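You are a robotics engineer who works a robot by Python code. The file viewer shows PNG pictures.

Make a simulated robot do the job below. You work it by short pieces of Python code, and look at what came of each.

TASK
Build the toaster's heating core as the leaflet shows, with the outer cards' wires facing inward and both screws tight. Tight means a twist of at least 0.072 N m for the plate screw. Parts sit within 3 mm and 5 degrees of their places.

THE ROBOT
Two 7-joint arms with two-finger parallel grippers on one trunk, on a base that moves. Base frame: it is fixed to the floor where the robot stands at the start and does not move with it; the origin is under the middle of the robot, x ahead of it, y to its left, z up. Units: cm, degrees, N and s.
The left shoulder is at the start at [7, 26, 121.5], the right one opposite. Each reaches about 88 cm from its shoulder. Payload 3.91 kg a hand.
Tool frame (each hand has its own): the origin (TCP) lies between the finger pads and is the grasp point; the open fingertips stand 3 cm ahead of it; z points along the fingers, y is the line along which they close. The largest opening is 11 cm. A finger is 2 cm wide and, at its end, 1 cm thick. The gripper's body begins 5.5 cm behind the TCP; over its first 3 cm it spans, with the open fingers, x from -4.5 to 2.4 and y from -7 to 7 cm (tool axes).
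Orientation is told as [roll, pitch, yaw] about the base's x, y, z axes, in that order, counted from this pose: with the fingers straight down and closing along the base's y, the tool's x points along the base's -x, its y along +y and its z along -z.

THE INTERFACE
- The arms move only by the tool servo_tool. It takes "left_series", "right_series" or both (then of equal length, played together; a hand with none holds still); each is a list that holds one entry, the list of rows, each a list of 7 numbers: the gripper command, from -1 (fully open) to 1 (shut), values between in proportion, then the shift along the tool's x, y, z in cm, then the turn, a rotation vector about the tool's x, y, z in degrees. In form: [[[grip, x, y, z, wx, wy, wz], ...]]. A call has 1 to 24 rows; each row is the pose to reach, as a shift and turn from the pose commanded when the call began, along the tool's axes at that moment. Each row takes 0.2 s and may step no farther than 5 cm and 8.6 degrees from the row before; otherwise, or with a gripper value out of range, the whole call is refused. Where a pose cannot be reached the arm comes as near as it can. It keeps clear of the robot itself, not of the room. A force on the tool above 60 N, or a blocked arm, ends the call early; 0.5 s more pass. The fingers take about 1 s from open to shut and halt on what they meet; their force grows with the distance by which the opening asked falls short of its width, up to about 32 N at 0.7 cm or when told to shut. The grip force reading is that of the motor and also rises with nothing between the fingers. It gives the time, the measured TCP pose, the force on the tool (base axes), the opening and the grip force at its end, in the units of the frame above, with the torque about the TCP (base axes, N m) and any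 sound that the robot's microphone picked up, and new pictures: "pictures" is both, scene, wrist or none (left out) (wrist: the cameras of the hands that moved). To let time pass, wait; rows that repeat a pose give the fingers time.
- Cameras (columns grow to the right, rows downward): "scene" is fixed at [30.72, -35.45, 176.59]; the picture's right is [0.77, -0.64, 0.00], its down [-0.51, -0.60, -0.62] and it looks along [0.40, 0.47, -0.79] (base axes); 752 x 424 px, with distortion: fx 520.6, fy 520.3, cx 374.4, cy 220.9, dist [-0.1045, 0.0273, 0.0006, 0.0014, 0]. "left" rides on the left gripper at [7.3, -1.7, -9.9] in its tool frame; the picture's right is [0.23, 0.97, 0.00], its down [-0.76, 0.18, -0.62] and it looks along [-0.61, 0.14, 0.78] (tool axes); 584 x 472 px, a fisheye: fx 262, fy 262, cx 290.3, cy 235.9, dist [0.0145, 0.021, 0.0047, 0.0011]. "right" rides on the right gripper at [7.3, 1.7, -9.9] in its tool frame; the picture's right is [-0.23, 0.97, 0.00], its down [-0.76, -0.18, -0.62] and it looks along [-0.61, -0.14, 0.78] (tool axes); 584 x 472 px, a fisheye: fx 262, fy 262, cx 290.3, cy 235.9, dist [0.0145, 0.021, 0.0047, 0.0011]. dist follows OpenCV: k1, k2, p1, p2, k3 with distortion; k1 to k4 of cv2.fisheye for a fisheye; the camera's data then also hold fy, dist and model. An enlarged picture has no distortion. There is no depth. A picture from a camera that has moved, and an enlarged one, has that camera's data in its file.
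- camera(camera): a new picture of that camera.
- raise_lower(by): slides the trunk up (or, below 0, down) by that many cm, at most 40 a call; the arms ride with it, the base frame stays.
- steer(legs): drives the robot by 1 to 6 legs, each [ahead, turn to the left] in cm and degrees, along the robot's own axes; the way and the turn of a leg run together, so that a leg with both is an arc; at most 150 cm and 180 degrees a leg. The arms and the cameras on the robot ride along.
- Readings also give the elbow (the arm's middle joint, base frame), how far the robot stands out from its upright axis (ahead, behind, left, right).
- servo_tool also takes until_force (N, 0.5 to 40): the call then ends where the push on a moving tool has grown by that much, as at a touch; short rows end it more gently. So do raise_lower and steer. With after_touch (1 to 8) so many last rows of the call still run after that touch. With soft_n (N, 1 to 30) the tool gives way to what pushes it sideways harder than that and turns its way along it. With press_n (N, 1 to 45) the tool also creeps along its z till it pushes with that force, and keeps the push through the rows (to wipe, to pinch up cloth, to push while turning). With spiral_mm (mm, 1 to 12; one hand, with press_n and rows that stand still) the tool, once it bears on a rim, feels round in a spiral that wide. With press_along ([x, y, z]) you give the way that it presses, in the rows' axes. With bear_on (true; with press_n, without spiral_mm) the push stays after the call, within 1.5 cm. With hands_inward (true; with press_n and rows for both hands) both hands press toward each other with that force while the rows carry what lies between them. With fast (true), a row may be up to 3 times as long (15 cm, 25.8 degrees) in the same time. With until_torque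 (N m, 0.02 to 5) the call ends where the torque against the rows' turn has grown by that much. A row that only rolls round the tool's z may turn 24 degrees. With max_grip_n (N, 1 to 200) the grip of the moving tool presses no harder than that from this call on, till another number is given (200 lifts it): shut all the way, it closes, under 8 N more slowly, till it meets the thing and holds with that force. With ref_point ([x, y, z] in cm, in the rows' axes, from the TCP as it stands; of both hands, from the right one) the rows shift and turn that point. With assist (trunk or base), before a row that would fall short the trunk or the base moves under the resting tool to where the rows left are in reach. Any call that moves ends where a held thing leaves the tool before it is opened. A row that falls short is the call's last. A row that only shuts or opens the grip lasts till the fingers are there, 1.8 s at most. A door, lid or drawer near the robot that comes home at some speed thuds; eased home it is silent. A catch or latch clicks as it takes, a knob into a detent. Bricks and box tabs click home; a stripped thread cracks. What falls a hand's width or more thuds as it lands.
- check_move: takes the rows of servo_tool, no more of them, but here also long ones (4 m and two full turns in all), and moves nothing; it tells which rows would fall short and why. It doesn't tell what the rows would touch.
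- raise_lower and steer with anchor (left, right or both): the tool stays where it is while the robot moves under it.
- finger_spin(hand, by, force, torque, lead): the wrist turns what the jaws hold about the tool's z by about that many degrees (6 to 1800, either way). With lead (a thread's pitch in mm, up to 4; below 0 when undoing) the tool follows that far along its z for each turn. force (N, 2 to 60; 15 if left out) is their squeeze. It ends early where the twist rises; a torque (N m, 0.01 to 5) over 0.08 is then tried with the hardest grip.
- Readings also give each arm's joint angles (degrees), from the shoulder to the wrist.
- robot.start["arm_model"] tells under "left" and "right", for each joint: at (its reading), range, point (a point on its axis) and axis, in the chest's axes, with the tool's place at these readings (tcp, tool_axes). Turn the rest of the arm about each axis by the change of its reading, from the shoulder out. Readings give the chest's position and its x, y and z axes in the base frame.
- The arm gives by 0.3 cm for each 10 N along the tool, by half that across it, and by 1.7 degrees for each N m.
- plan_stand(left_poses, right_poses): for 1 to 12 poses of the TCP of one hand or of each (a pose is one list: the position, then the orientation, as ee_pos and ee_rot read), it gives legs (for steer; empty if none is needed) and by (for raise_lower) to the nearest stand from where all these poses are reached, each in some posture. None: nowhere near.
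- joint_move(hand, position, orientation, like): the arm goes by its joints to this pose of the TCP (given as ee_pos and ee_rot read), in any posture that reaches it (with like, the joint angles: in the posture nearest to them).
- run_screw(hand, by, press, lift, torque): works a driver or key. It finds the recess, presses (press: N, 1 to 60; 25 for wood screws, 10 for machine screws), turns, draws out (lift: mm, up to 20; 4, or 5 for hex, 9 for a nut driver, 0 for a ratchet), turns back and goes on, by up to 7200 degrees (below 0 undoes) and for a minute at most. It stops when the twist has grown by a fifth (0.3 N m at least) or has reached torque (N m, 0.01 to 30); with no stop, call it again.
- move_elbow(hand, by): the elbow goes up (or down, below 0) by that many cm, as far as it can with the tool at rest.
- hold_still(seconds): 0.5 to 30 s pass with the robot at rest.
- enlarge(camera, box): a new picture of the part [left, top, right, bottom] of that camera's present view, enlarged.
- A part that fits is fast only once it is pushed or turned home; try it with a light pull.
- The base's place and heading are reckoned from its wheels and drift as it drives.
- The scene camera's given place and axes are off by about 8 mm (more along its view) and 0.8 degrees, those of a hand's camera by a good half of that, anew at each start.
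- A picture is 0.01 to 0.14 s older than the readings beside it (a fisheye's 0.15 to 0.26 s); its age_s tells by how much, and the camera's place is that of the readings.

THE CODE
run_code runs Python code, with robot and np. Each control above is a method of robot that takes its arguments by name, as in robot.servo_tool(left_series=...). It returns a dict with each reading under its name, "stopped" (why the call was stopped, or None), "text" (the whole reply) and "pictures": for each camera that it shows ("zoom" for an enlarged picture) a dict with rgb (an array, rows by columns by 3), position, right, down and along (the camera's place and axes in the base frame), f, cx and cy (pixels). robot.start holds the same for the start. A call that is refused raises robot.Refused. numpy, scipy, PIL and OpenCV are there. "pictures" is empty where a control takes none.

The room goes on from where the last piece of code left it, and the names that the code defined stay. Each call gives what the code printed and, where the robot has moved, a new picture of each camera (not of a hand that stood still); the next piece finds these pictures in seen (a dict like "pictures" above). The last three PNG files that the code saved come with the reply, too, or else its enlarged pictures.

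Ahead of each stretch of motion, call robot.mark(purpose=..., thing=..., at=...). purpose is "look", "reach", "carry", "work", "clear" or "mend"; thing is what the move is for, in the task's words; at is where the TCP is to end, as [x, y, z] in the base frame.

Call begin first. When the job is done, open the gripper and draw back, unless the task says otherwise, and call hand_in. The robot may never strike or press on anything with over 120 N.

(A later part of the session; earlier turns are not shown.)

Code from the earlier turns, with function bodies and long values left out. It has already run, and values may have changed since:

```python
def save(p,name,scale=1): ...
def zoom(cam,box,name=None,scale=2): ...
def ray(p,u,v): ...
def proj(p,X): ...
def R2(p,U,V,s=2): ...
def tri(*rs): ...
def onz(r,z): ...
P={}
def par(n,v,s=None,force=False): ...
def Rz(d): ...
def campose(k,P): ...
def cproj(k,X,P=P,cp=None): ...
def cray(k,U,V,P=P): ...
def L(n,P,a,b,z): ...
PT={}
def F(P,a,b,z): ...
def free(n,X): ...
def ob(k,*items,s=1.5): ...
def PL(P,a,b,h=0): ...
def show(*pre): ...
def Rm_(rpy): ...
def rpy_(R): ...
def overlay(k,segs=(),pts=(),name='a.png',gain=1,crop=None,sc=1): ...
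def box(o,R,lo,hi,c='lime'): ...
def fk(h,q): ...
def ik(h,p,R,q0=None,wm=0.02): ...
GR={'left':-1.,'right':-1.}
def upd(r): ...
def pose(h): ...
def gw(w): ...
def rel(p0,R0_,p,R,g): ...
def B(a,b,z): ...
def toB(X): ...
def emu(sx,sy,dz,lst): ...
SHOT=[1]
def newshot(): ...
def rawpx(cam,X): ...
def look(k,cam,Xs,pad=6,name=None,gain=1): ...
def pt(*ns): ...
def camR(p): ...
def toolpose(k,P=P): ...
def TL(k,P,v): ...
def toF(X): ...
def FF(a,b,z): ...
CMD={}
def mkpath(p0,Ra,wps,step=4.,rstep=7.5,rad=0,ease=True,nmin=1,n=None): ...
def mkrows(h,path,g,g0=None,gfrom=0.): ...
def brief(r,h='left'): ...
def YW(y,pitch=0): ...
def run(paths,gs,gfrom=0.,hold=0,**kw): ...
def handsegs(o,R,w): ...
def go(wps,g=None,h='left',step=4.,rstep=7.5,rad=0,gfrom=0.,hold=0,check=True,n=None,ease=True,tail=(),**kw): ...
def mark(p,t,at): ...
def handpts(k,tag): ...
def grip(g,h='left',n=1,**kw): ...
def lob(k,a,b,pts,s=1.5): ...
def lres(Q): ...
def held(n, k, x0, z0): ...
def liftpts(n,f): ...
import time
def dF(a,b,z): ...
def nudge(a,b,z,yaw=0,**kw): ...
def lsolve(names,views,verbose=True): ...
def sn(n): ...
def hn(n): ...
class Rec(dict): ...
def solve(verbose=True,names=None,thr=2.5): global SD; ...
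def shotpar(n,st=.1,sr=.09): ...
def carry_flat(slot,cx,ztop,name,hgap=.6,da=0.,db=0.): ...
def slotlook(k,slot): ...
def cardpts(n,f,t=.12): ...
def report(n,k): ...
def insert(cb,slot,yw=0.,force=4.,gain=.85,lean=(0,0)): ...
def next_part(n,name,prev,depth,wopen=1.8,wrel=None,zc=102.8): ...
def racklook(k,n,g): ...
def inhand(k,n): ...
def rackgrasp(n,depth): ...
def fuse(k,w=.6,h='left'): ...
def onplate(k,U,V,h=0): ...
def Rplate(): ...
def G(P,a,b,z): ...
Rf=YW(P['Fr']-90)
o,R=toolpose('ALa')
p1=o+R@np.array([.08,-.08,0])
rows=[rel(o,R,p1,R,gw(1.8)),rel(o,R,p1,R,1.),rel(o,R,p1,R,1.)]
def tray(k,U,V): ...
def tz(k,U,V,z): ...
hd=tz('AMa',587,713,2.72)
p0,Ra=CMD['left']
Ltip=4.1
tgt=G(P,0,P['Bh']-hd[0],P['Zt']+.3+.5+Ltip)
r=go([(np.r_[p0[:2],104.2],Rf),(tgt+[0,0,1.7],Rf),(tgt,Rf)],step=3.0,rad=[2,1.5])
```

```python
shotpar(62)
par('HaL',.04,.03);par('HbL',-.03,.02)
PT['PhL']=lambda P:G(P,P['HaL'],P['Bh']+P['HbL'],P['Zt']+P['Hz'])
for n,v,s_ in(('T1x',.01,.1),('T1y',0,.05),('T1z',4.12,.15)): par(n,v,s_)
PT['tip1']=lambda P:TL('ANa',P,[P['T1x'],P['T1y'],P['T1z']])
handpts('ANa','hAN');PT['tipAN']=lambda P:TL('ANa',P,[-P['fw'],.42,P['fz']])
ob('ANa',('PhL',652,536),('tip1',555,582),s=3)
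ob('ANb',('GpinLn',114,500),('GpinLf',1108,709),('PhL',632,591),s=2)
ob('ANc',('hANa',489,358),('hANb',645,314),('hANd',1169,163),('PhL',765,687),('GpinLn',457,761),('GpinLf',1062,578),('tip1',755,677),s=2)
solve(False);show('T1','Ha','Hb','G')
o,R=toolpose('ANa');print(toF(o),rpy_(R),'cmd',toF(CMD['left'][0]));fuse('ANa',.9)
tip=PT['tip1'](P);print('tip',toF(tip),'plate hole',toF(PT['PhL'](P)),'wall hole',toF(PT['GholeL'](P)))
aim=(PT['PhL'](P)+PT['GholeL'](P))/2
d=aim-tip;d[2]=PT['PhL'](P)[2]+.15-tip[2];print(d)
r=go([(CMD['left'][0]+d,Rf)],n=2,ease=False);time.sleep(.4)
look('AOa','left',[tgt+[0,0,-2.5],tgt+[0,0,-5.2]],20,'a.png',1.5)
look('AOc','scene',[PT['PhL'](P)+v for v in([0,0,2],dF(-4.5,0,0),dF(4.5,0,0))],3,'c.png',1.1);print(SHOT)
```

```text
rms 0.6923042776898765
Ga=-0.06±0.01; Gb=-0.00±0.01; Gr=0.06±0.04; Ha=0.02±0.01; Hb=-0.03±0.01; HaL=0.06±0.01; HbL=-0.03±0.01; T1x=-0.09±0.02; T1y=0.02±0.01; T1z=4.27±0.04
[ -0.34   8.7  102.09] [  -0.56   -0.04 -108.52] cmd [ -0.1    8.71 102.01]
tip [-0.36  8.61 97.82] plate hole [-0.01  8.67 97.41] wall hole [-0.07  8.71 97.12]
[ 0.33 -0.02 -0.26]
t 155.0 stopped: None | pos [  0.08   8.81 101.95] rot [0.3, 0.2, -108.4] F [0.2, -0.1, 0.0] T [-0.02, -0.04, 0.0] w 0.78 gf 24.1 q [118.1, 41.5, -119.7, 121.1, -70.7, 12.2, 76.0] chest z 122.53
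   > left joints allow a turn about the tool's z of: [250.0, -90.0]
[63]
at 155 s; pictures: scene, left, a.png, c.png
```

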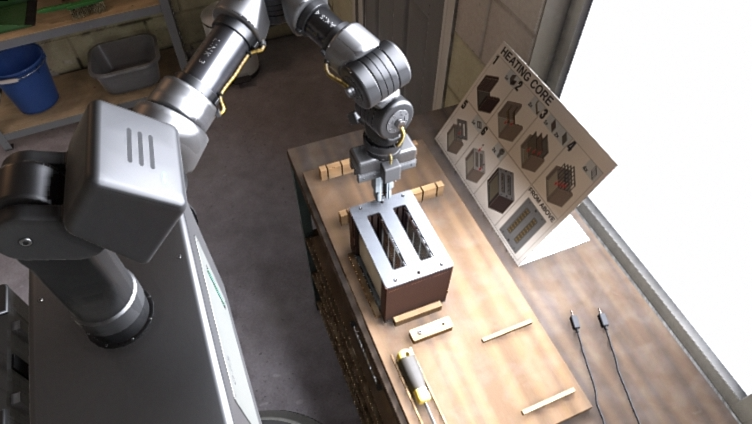

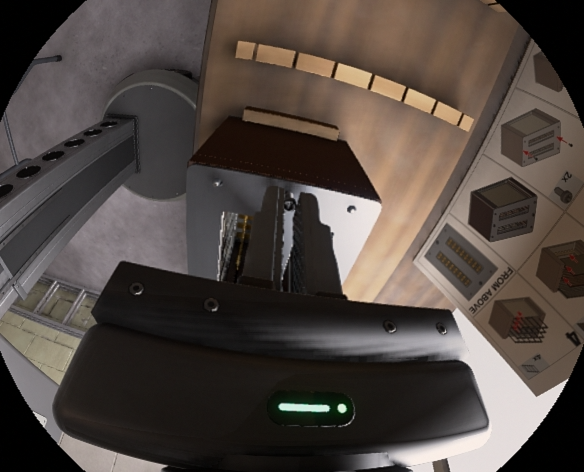

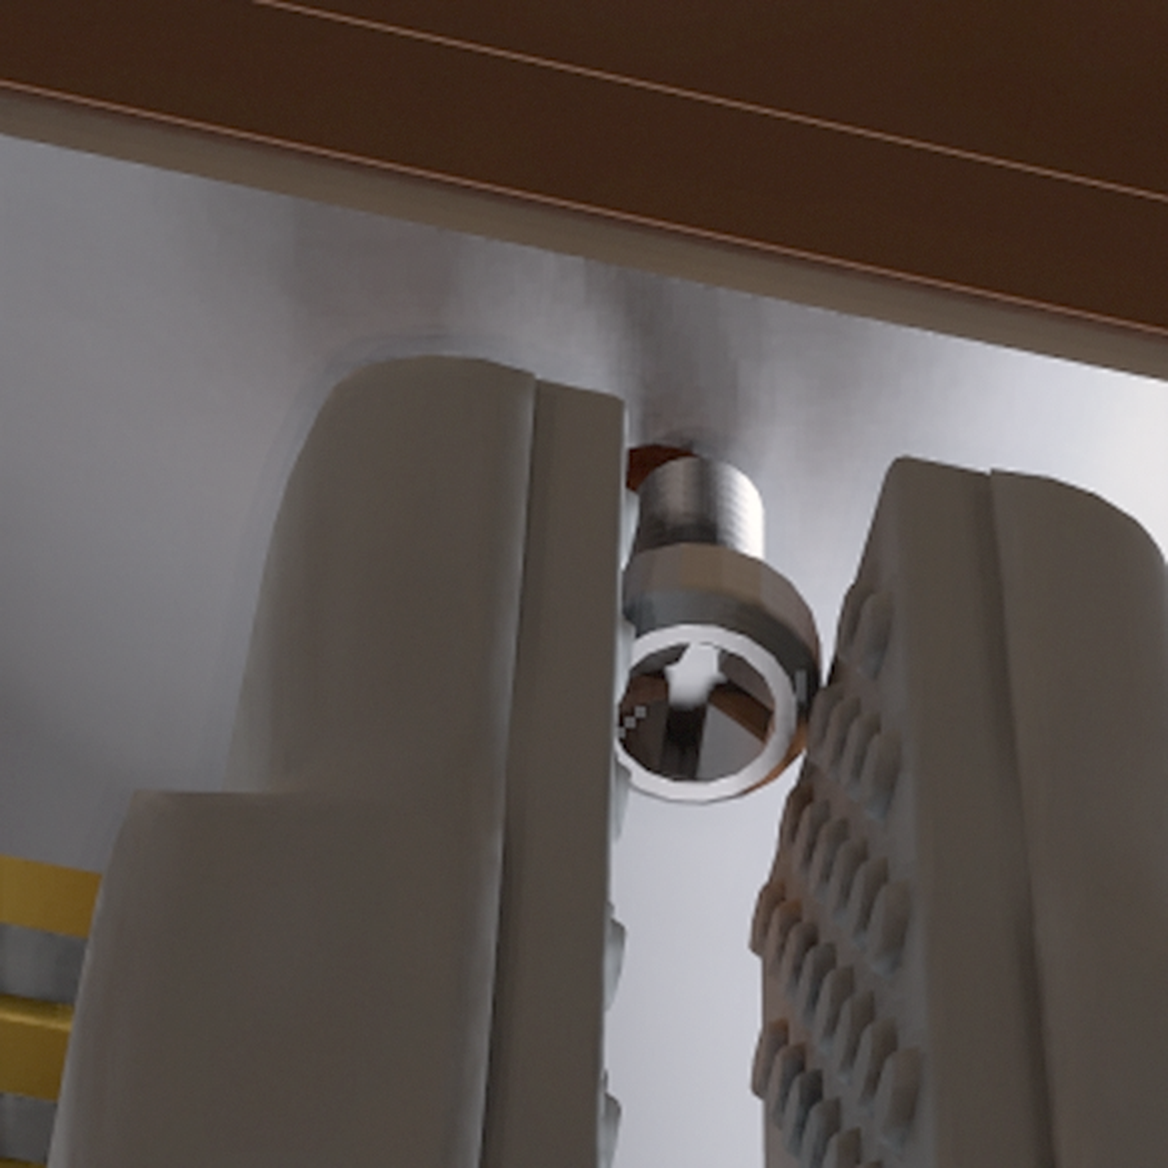

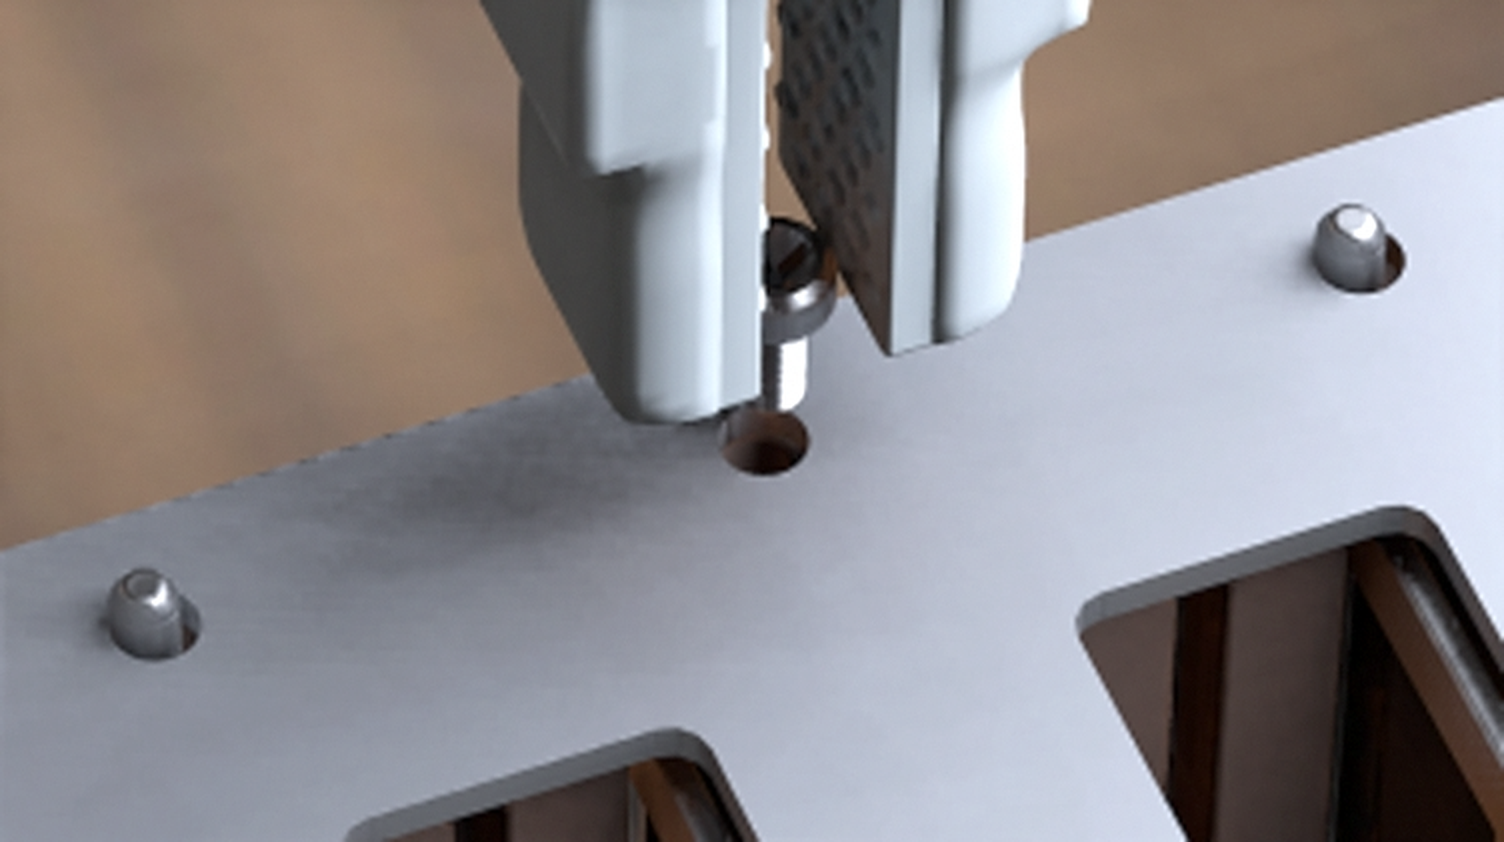

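```python
look('AOb','left',pt('GpinLn','GpinLf'),10,'a.png',1.3)
```

```text
at 155 s; pictures: a.png
```

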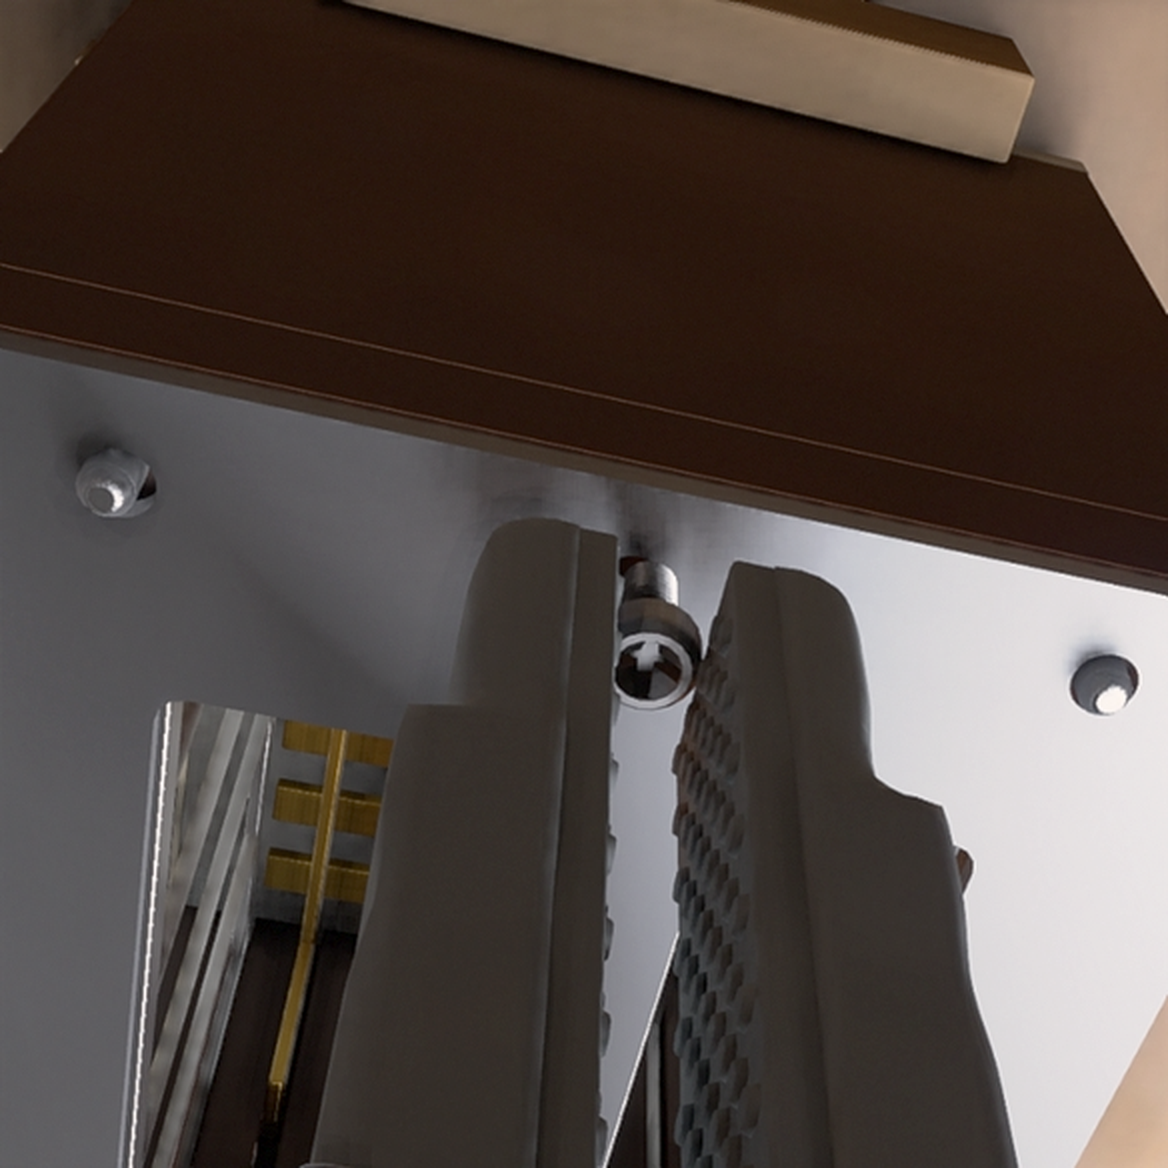

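```python
shotpar(63)
PT['tip1o']=lambda P:TL('AOa',P,[P['T1x'],P['T1y'],P['T1z']]);PT['tipAO']=lambda P:TL('AOa',P,[-P['fw'],.42,P['fz']])
ob('AOb',('GpinLn',103,499),('GpinLf',1111,700),s=2)
ob('AOa',('PhL',658,517),s=4)
ob('AOc',('PhL',765,441),('tip1o',777,388),('tipAO',889,358),('GpinLn',144,584),('GpinLf',1352,219),s=3)
solve();show('T1')
o,R=toolpose('AOa');print(toF(o),rpy_(R),'cmd',toF(CMD['left'][0]))
tip=PT['tip1o'](P);print('tip',toF(tip),'plate hole',toF(PT['PhL'](P)),'wall hole',toF(PT['GholeL'](P)))
aim=(PT['PhL'](P)+PT['GholeL'](P))/2
d=(aim-tip)*.9;d[2]=min(0,PT['PhL'](P)[2]+.1-tip[2]);print(Rz(-P['Fr'])@d)
CMD['left']=(o.copy(),CMD['left'][1])
r=go([(CMD['left'][0]+d,CMD['left'][1])],n=2,ease=False);time.sleep(.4)
look('APa','left',[tgt+[0,0,-2.5],tgt+[0,0,-5.2]],20,'a.png',1.5)
look('APc','scene',[PT['PhL'](P)+v for v in([0,0,2],dF(-4.5,0,0),dF(4.5,0,0))],3,'c.png',1.1);print(SHOT)
```

```text
rms 0.6991634169293256
  big ('A6', 'pinLn', 903, 825, 1.5) [ 2.76 -2.55]
  big ('H1v', 'holeL', 852, 570, 2) [ 7.85 -0.6 ]
  big ('H1v', 'pinLn', 282, 356, 2) [-5.04 -5.05]
  big ('H2v', 'H2tiR', 700, 169, 2) [-4.46 -5.33]
  big ('I2', 'H2etoR', 718, 282, 2) [5.01 3.88]
  big ('Ma', 'g2L', 922, 506, 3) [11.96  2.61]
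  big ('ANb', 'GpinLn', 114, 500, 2) [-5.89 -3.21]
  big ('ANc', 'tip1', 755, 677, 2) [-9.07 -1.18]
T1x=-0.06±0.02; T1y=0.01±0.01; T1z=4.23±0.04
[  0.07   8.9  101.89] [   0.42    0.24 -108.57] cmd [ -0.     8.78 101.82]
tip [ 0.12  8.85 97.66] plate hole [-0.02  8.67 97.41] wall hole [-0.08  8.71 97.13]
[-0.15 -0.15 -0.15]
t 155.7 stopped: None | pos [ -0.04   8.54 101.67] rot [0.3, 0.2, -108.5] F [0.6, -0.4, 0.6] T [0.06, 0.0, 0.01] w 0.78 gf 24.5 q [117.9, 41.3, -119.6, 121.3, -70.6, 11.9, 76.3] chest z 122.53
   > left joints allow a turn about the tool's z of: [250.0, -90.0]
[64]
at 156 s; pictures: scene, a.png, c.png
```

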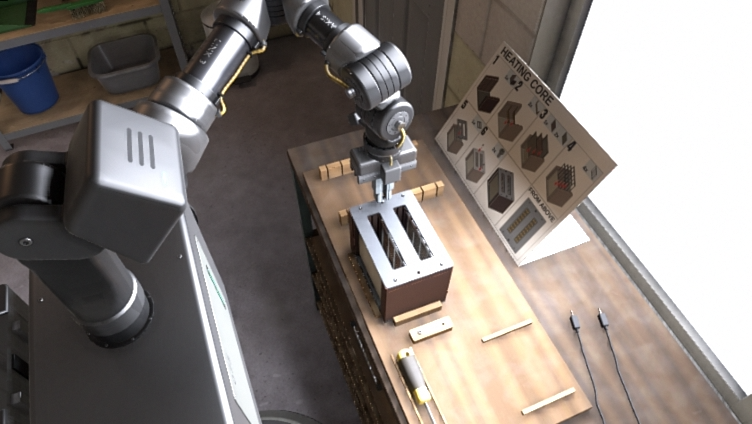

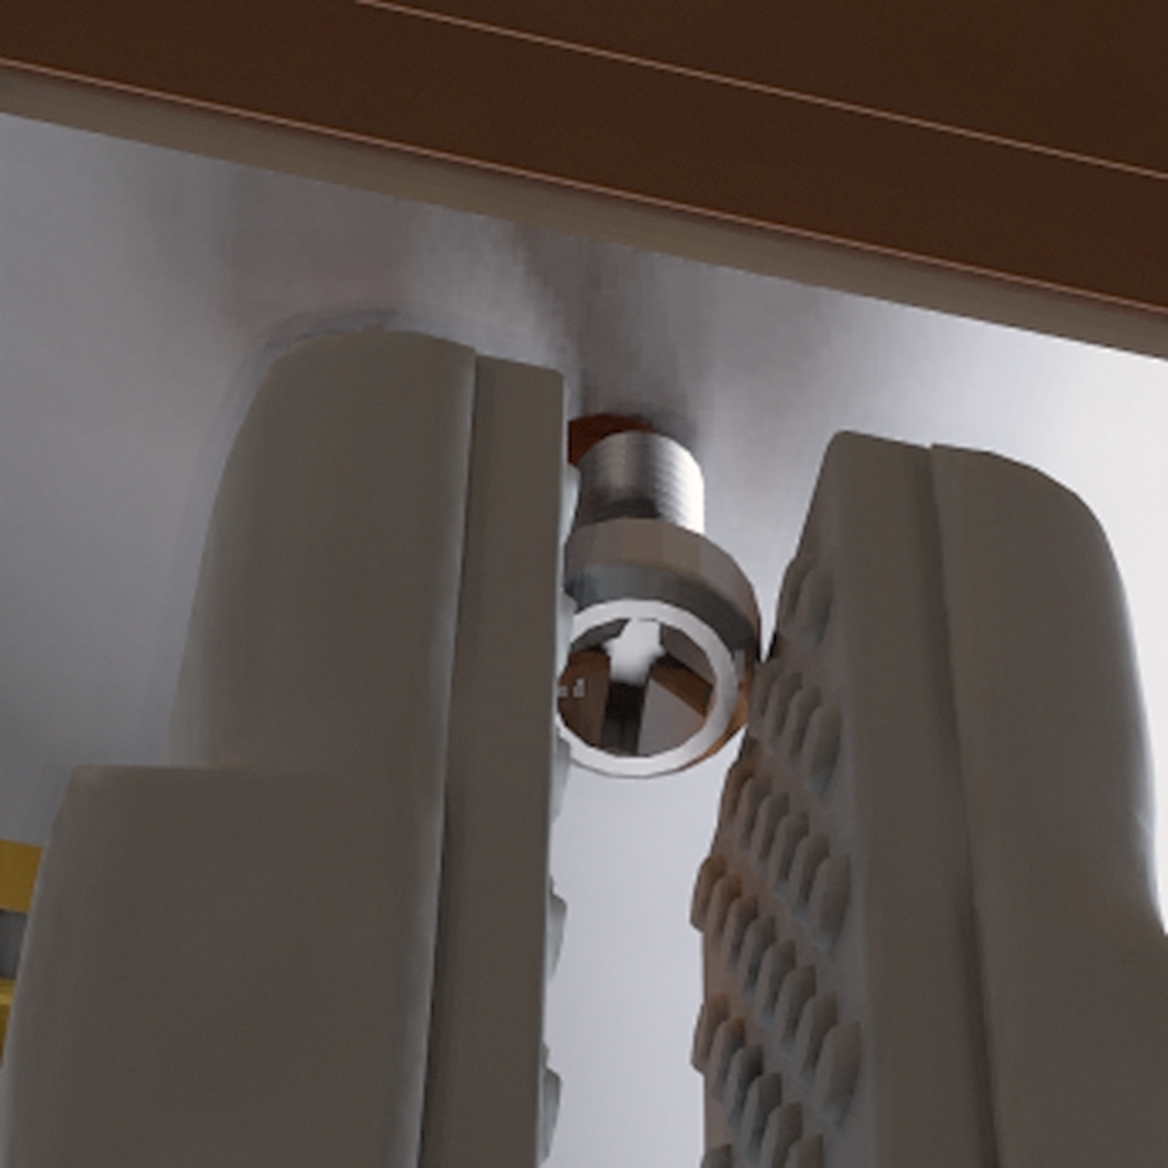

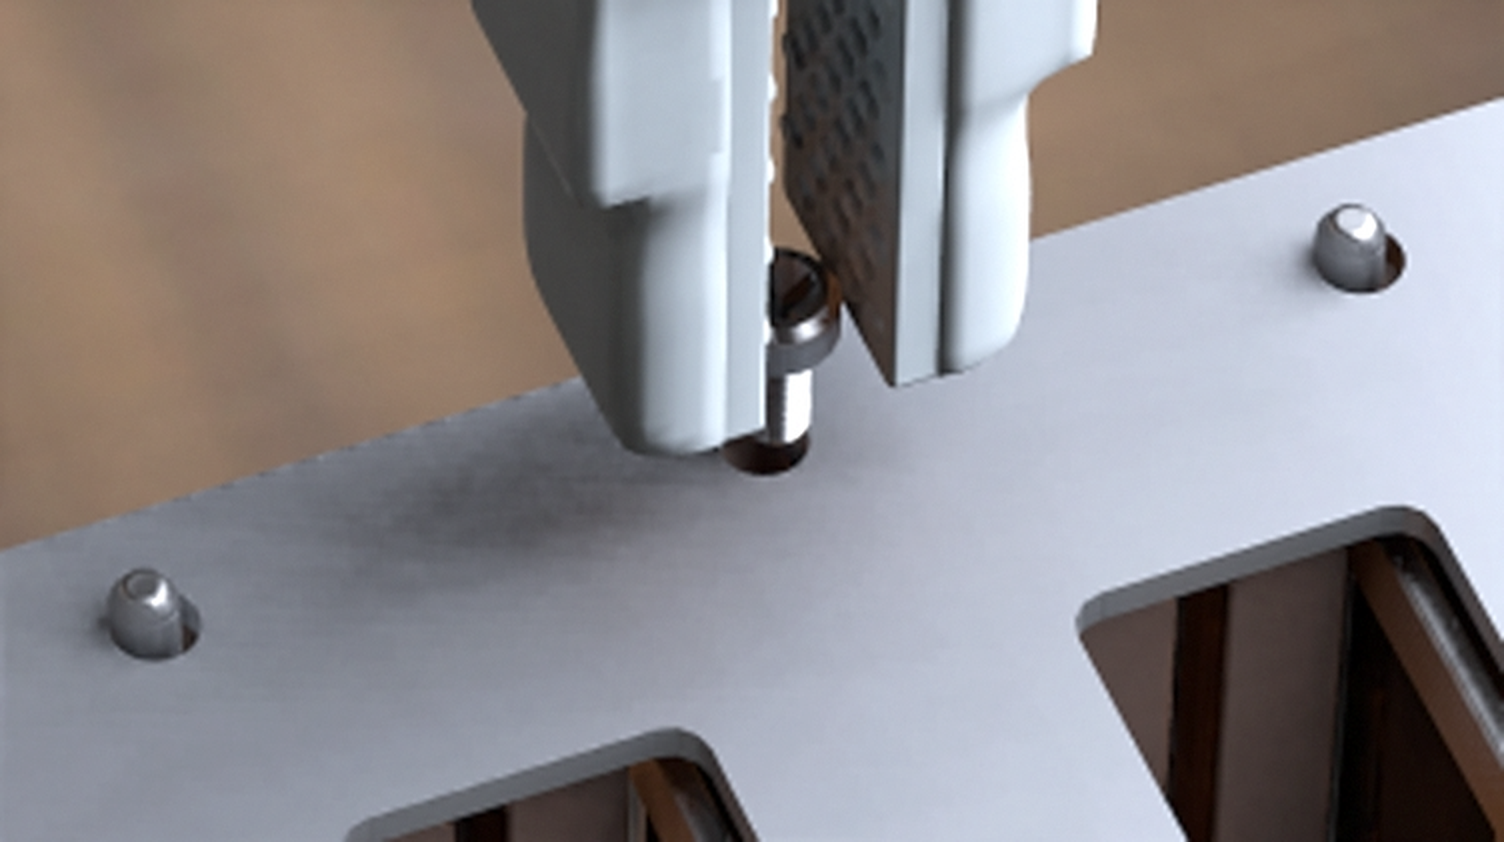

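```python
shotpar(64)
PT['tip1p']=lambda P:TL('APa',P,[P['T1x'],P['T1y'],P['T1z']]);PT['tipAP']=lambda P:TL('APa',P,[-P['fw'],.42,P['fz']])
ob('APa',('PhL',605,486),s=4)
ob('APc',('tip1p',781,421),('tipAP',894,389),s=3)
lsolve(sn(64),('APa','APc'))
o,R=toolpose('APa');print(toF(o),rpy_(R),'cmd',toF(CMD['left'][0]))
tip=PT['tip1p'](P);print('tip',toF(tip),'plate hole',toF(PT['PhL'](P)),'wall hole',toF(PT['GholeL'](P)))
d=(aim-tip);d[2]=0;print(Rz(-P['Fr'])@d)
CMD['left']=(o.copy(),CMD['left'][1])
r=go([(CMD['left'][0]+d,CMD['left'][1])],n=1,ease=False);time.sleep(.4)
look('AQa','left',[tgt+[0,0,-2.5],tgt+[0,0,-5.2]],20,'a.png',1.5)
look('AQc','scene',[PT['PhL'](P)+v for v in([0,0,2],dF(-4.5,0,0),dF(4.5,0,0))],3,'c.png',1.1);print(SHOT)
```

```text
rms 0.4455334129553966
[  0.07   8.77 101.71] [   0.41    0.31 -108.51] cmd [ -0.08   8.75 101.74]
tip [ 0.11  8.72 97.48] plate hole [-0.02  8.67 97.41] wall hole [-0.08  8.71 97.13]
[-0.16 -0.03  0.  ]
t 156.2 stopped: None | pos [ -0.11   8.58 101.93] rot [0.3, 0.2, -108.5] F [1.3, -0.7, 0.1] T [0.04, 0.01, 0.0] w 0.78 gf 24.6 q [117.9, 41.4, -119.5, 121.8, -70.6, 11.8, 76.7] chest z 122.53
   > left joints allow a turn about the tool's z of: [250.0, -90.0]
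[65]
at 156 s; pictures: scene, a.png, c.png
```

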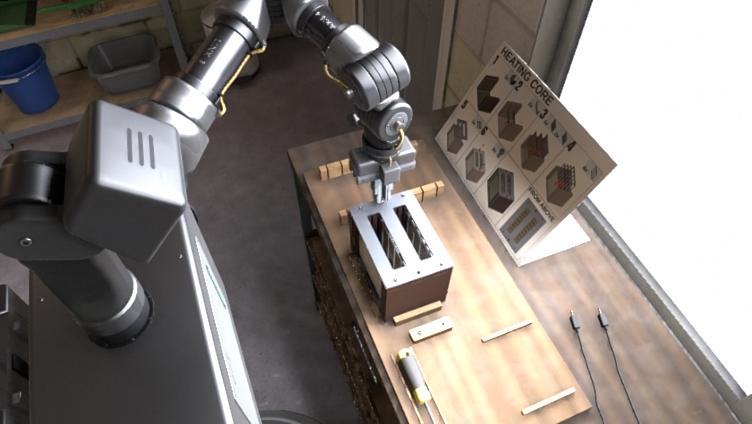

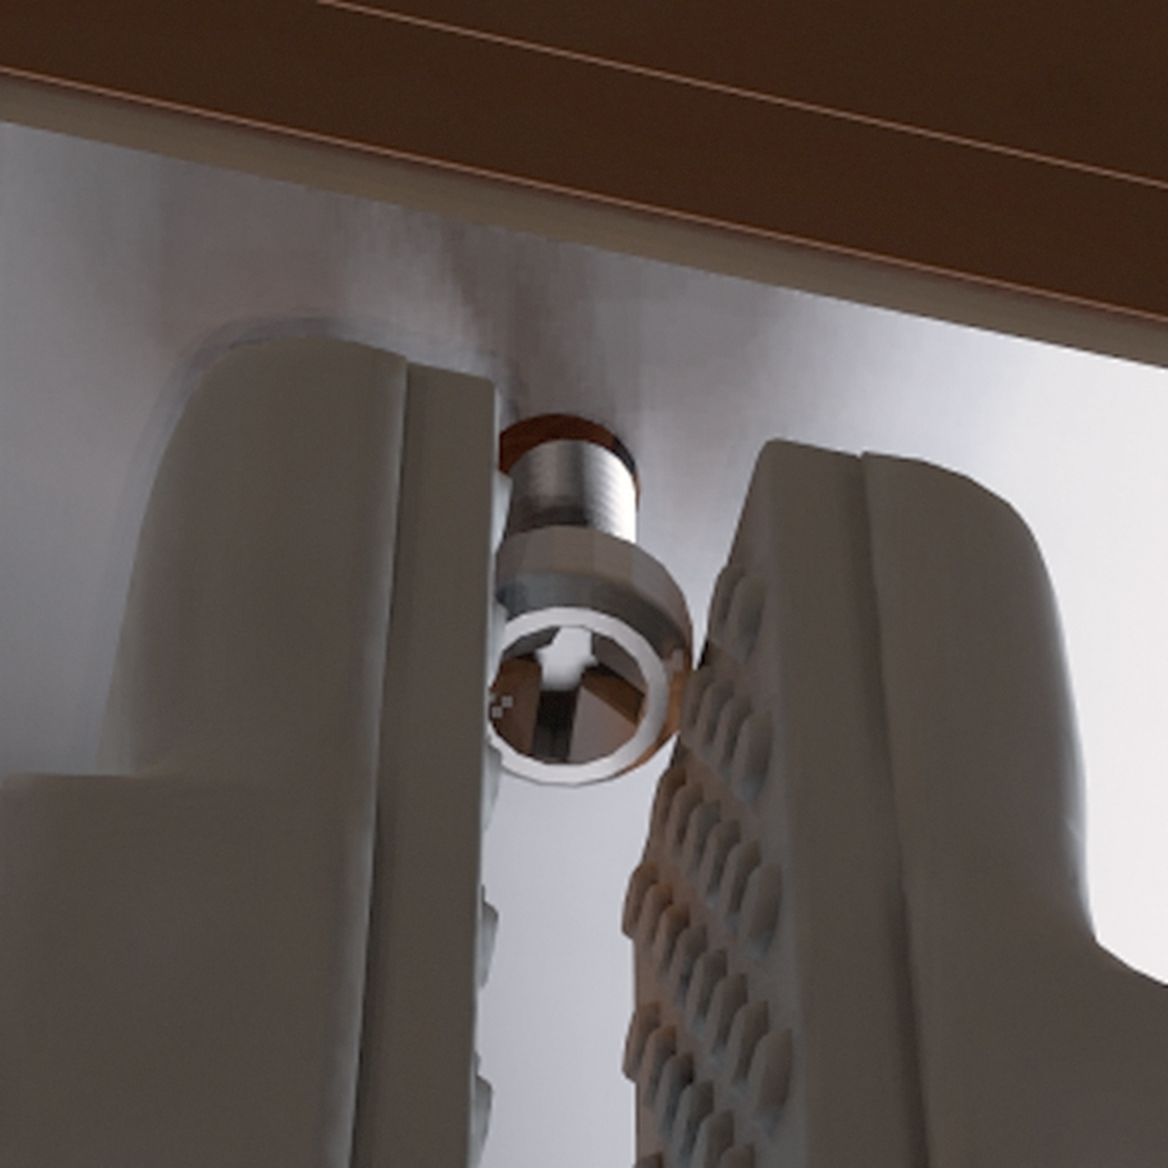

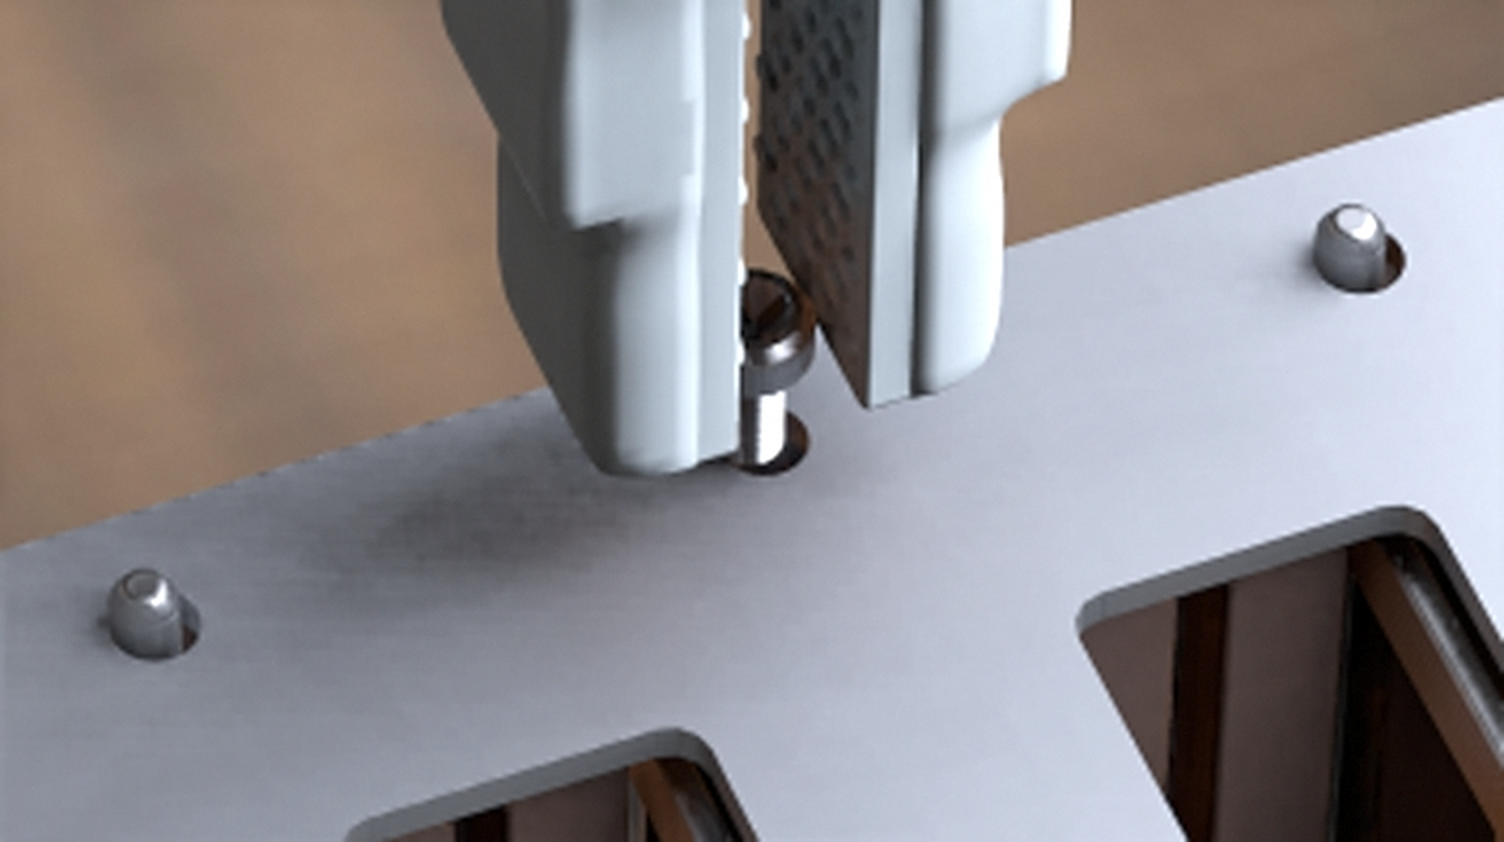

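```python
p0,Ra=CMD['left']
rows=[rel(p0,Ra,p0+dF(-.01,.02,-z),Ra,1.) for z in np.linspace(.1,1.0,10)]
r=upd(robot.servo_tool(left_series=[rows],until_force=2.5));newshot();brief(r);time.sleep(.4)
CMD['left']=(np.r_[p0[:2],r['left_ee_pos'][2]-.1],Ra)
look('ARa','left',[tgt+[0,0,-2.9],tgt+[0,0,-5.2]],20,'a.png',1.5)
look('ARb','left',pt('GpinLn','GpinLf'),10,'b.png',1.3)
look('ARc','scene',[PT['PhL'](P)+v for v in([0,0,2],dF(-4.5,0,0),dF(4.5,0,0))],3,'c.png',1.1);print(SHOT)
```

```text
t 158.4 stopped: stopped in row 8 (left hand): the force on the tool changed by as much as was asked; the commanded pose now lies on the row's line, as far along as the tool got | pos [ -0.12   8.51 101.21] rot [0.3, 0.2, -108.5] F [-0.5, 0.2, -0.3] T [0.0, -0.03, 0.01] w 0.79 gf 25.7 q [117.0, 41.4, -119.7, 121.6, -70.3, 10.9, 76.6] chest z 122.53
   > left joints allow a turn about the tool's z of: [250.0, -90.0]
   > stopped in row 8 (left hand): the force on the tool changed by as much as was asked; the commanded pose now lies on the row's line, as far along as the tool got
[66]
at 158 s; pictures: scene, left, a.png, b.png, c.png
```

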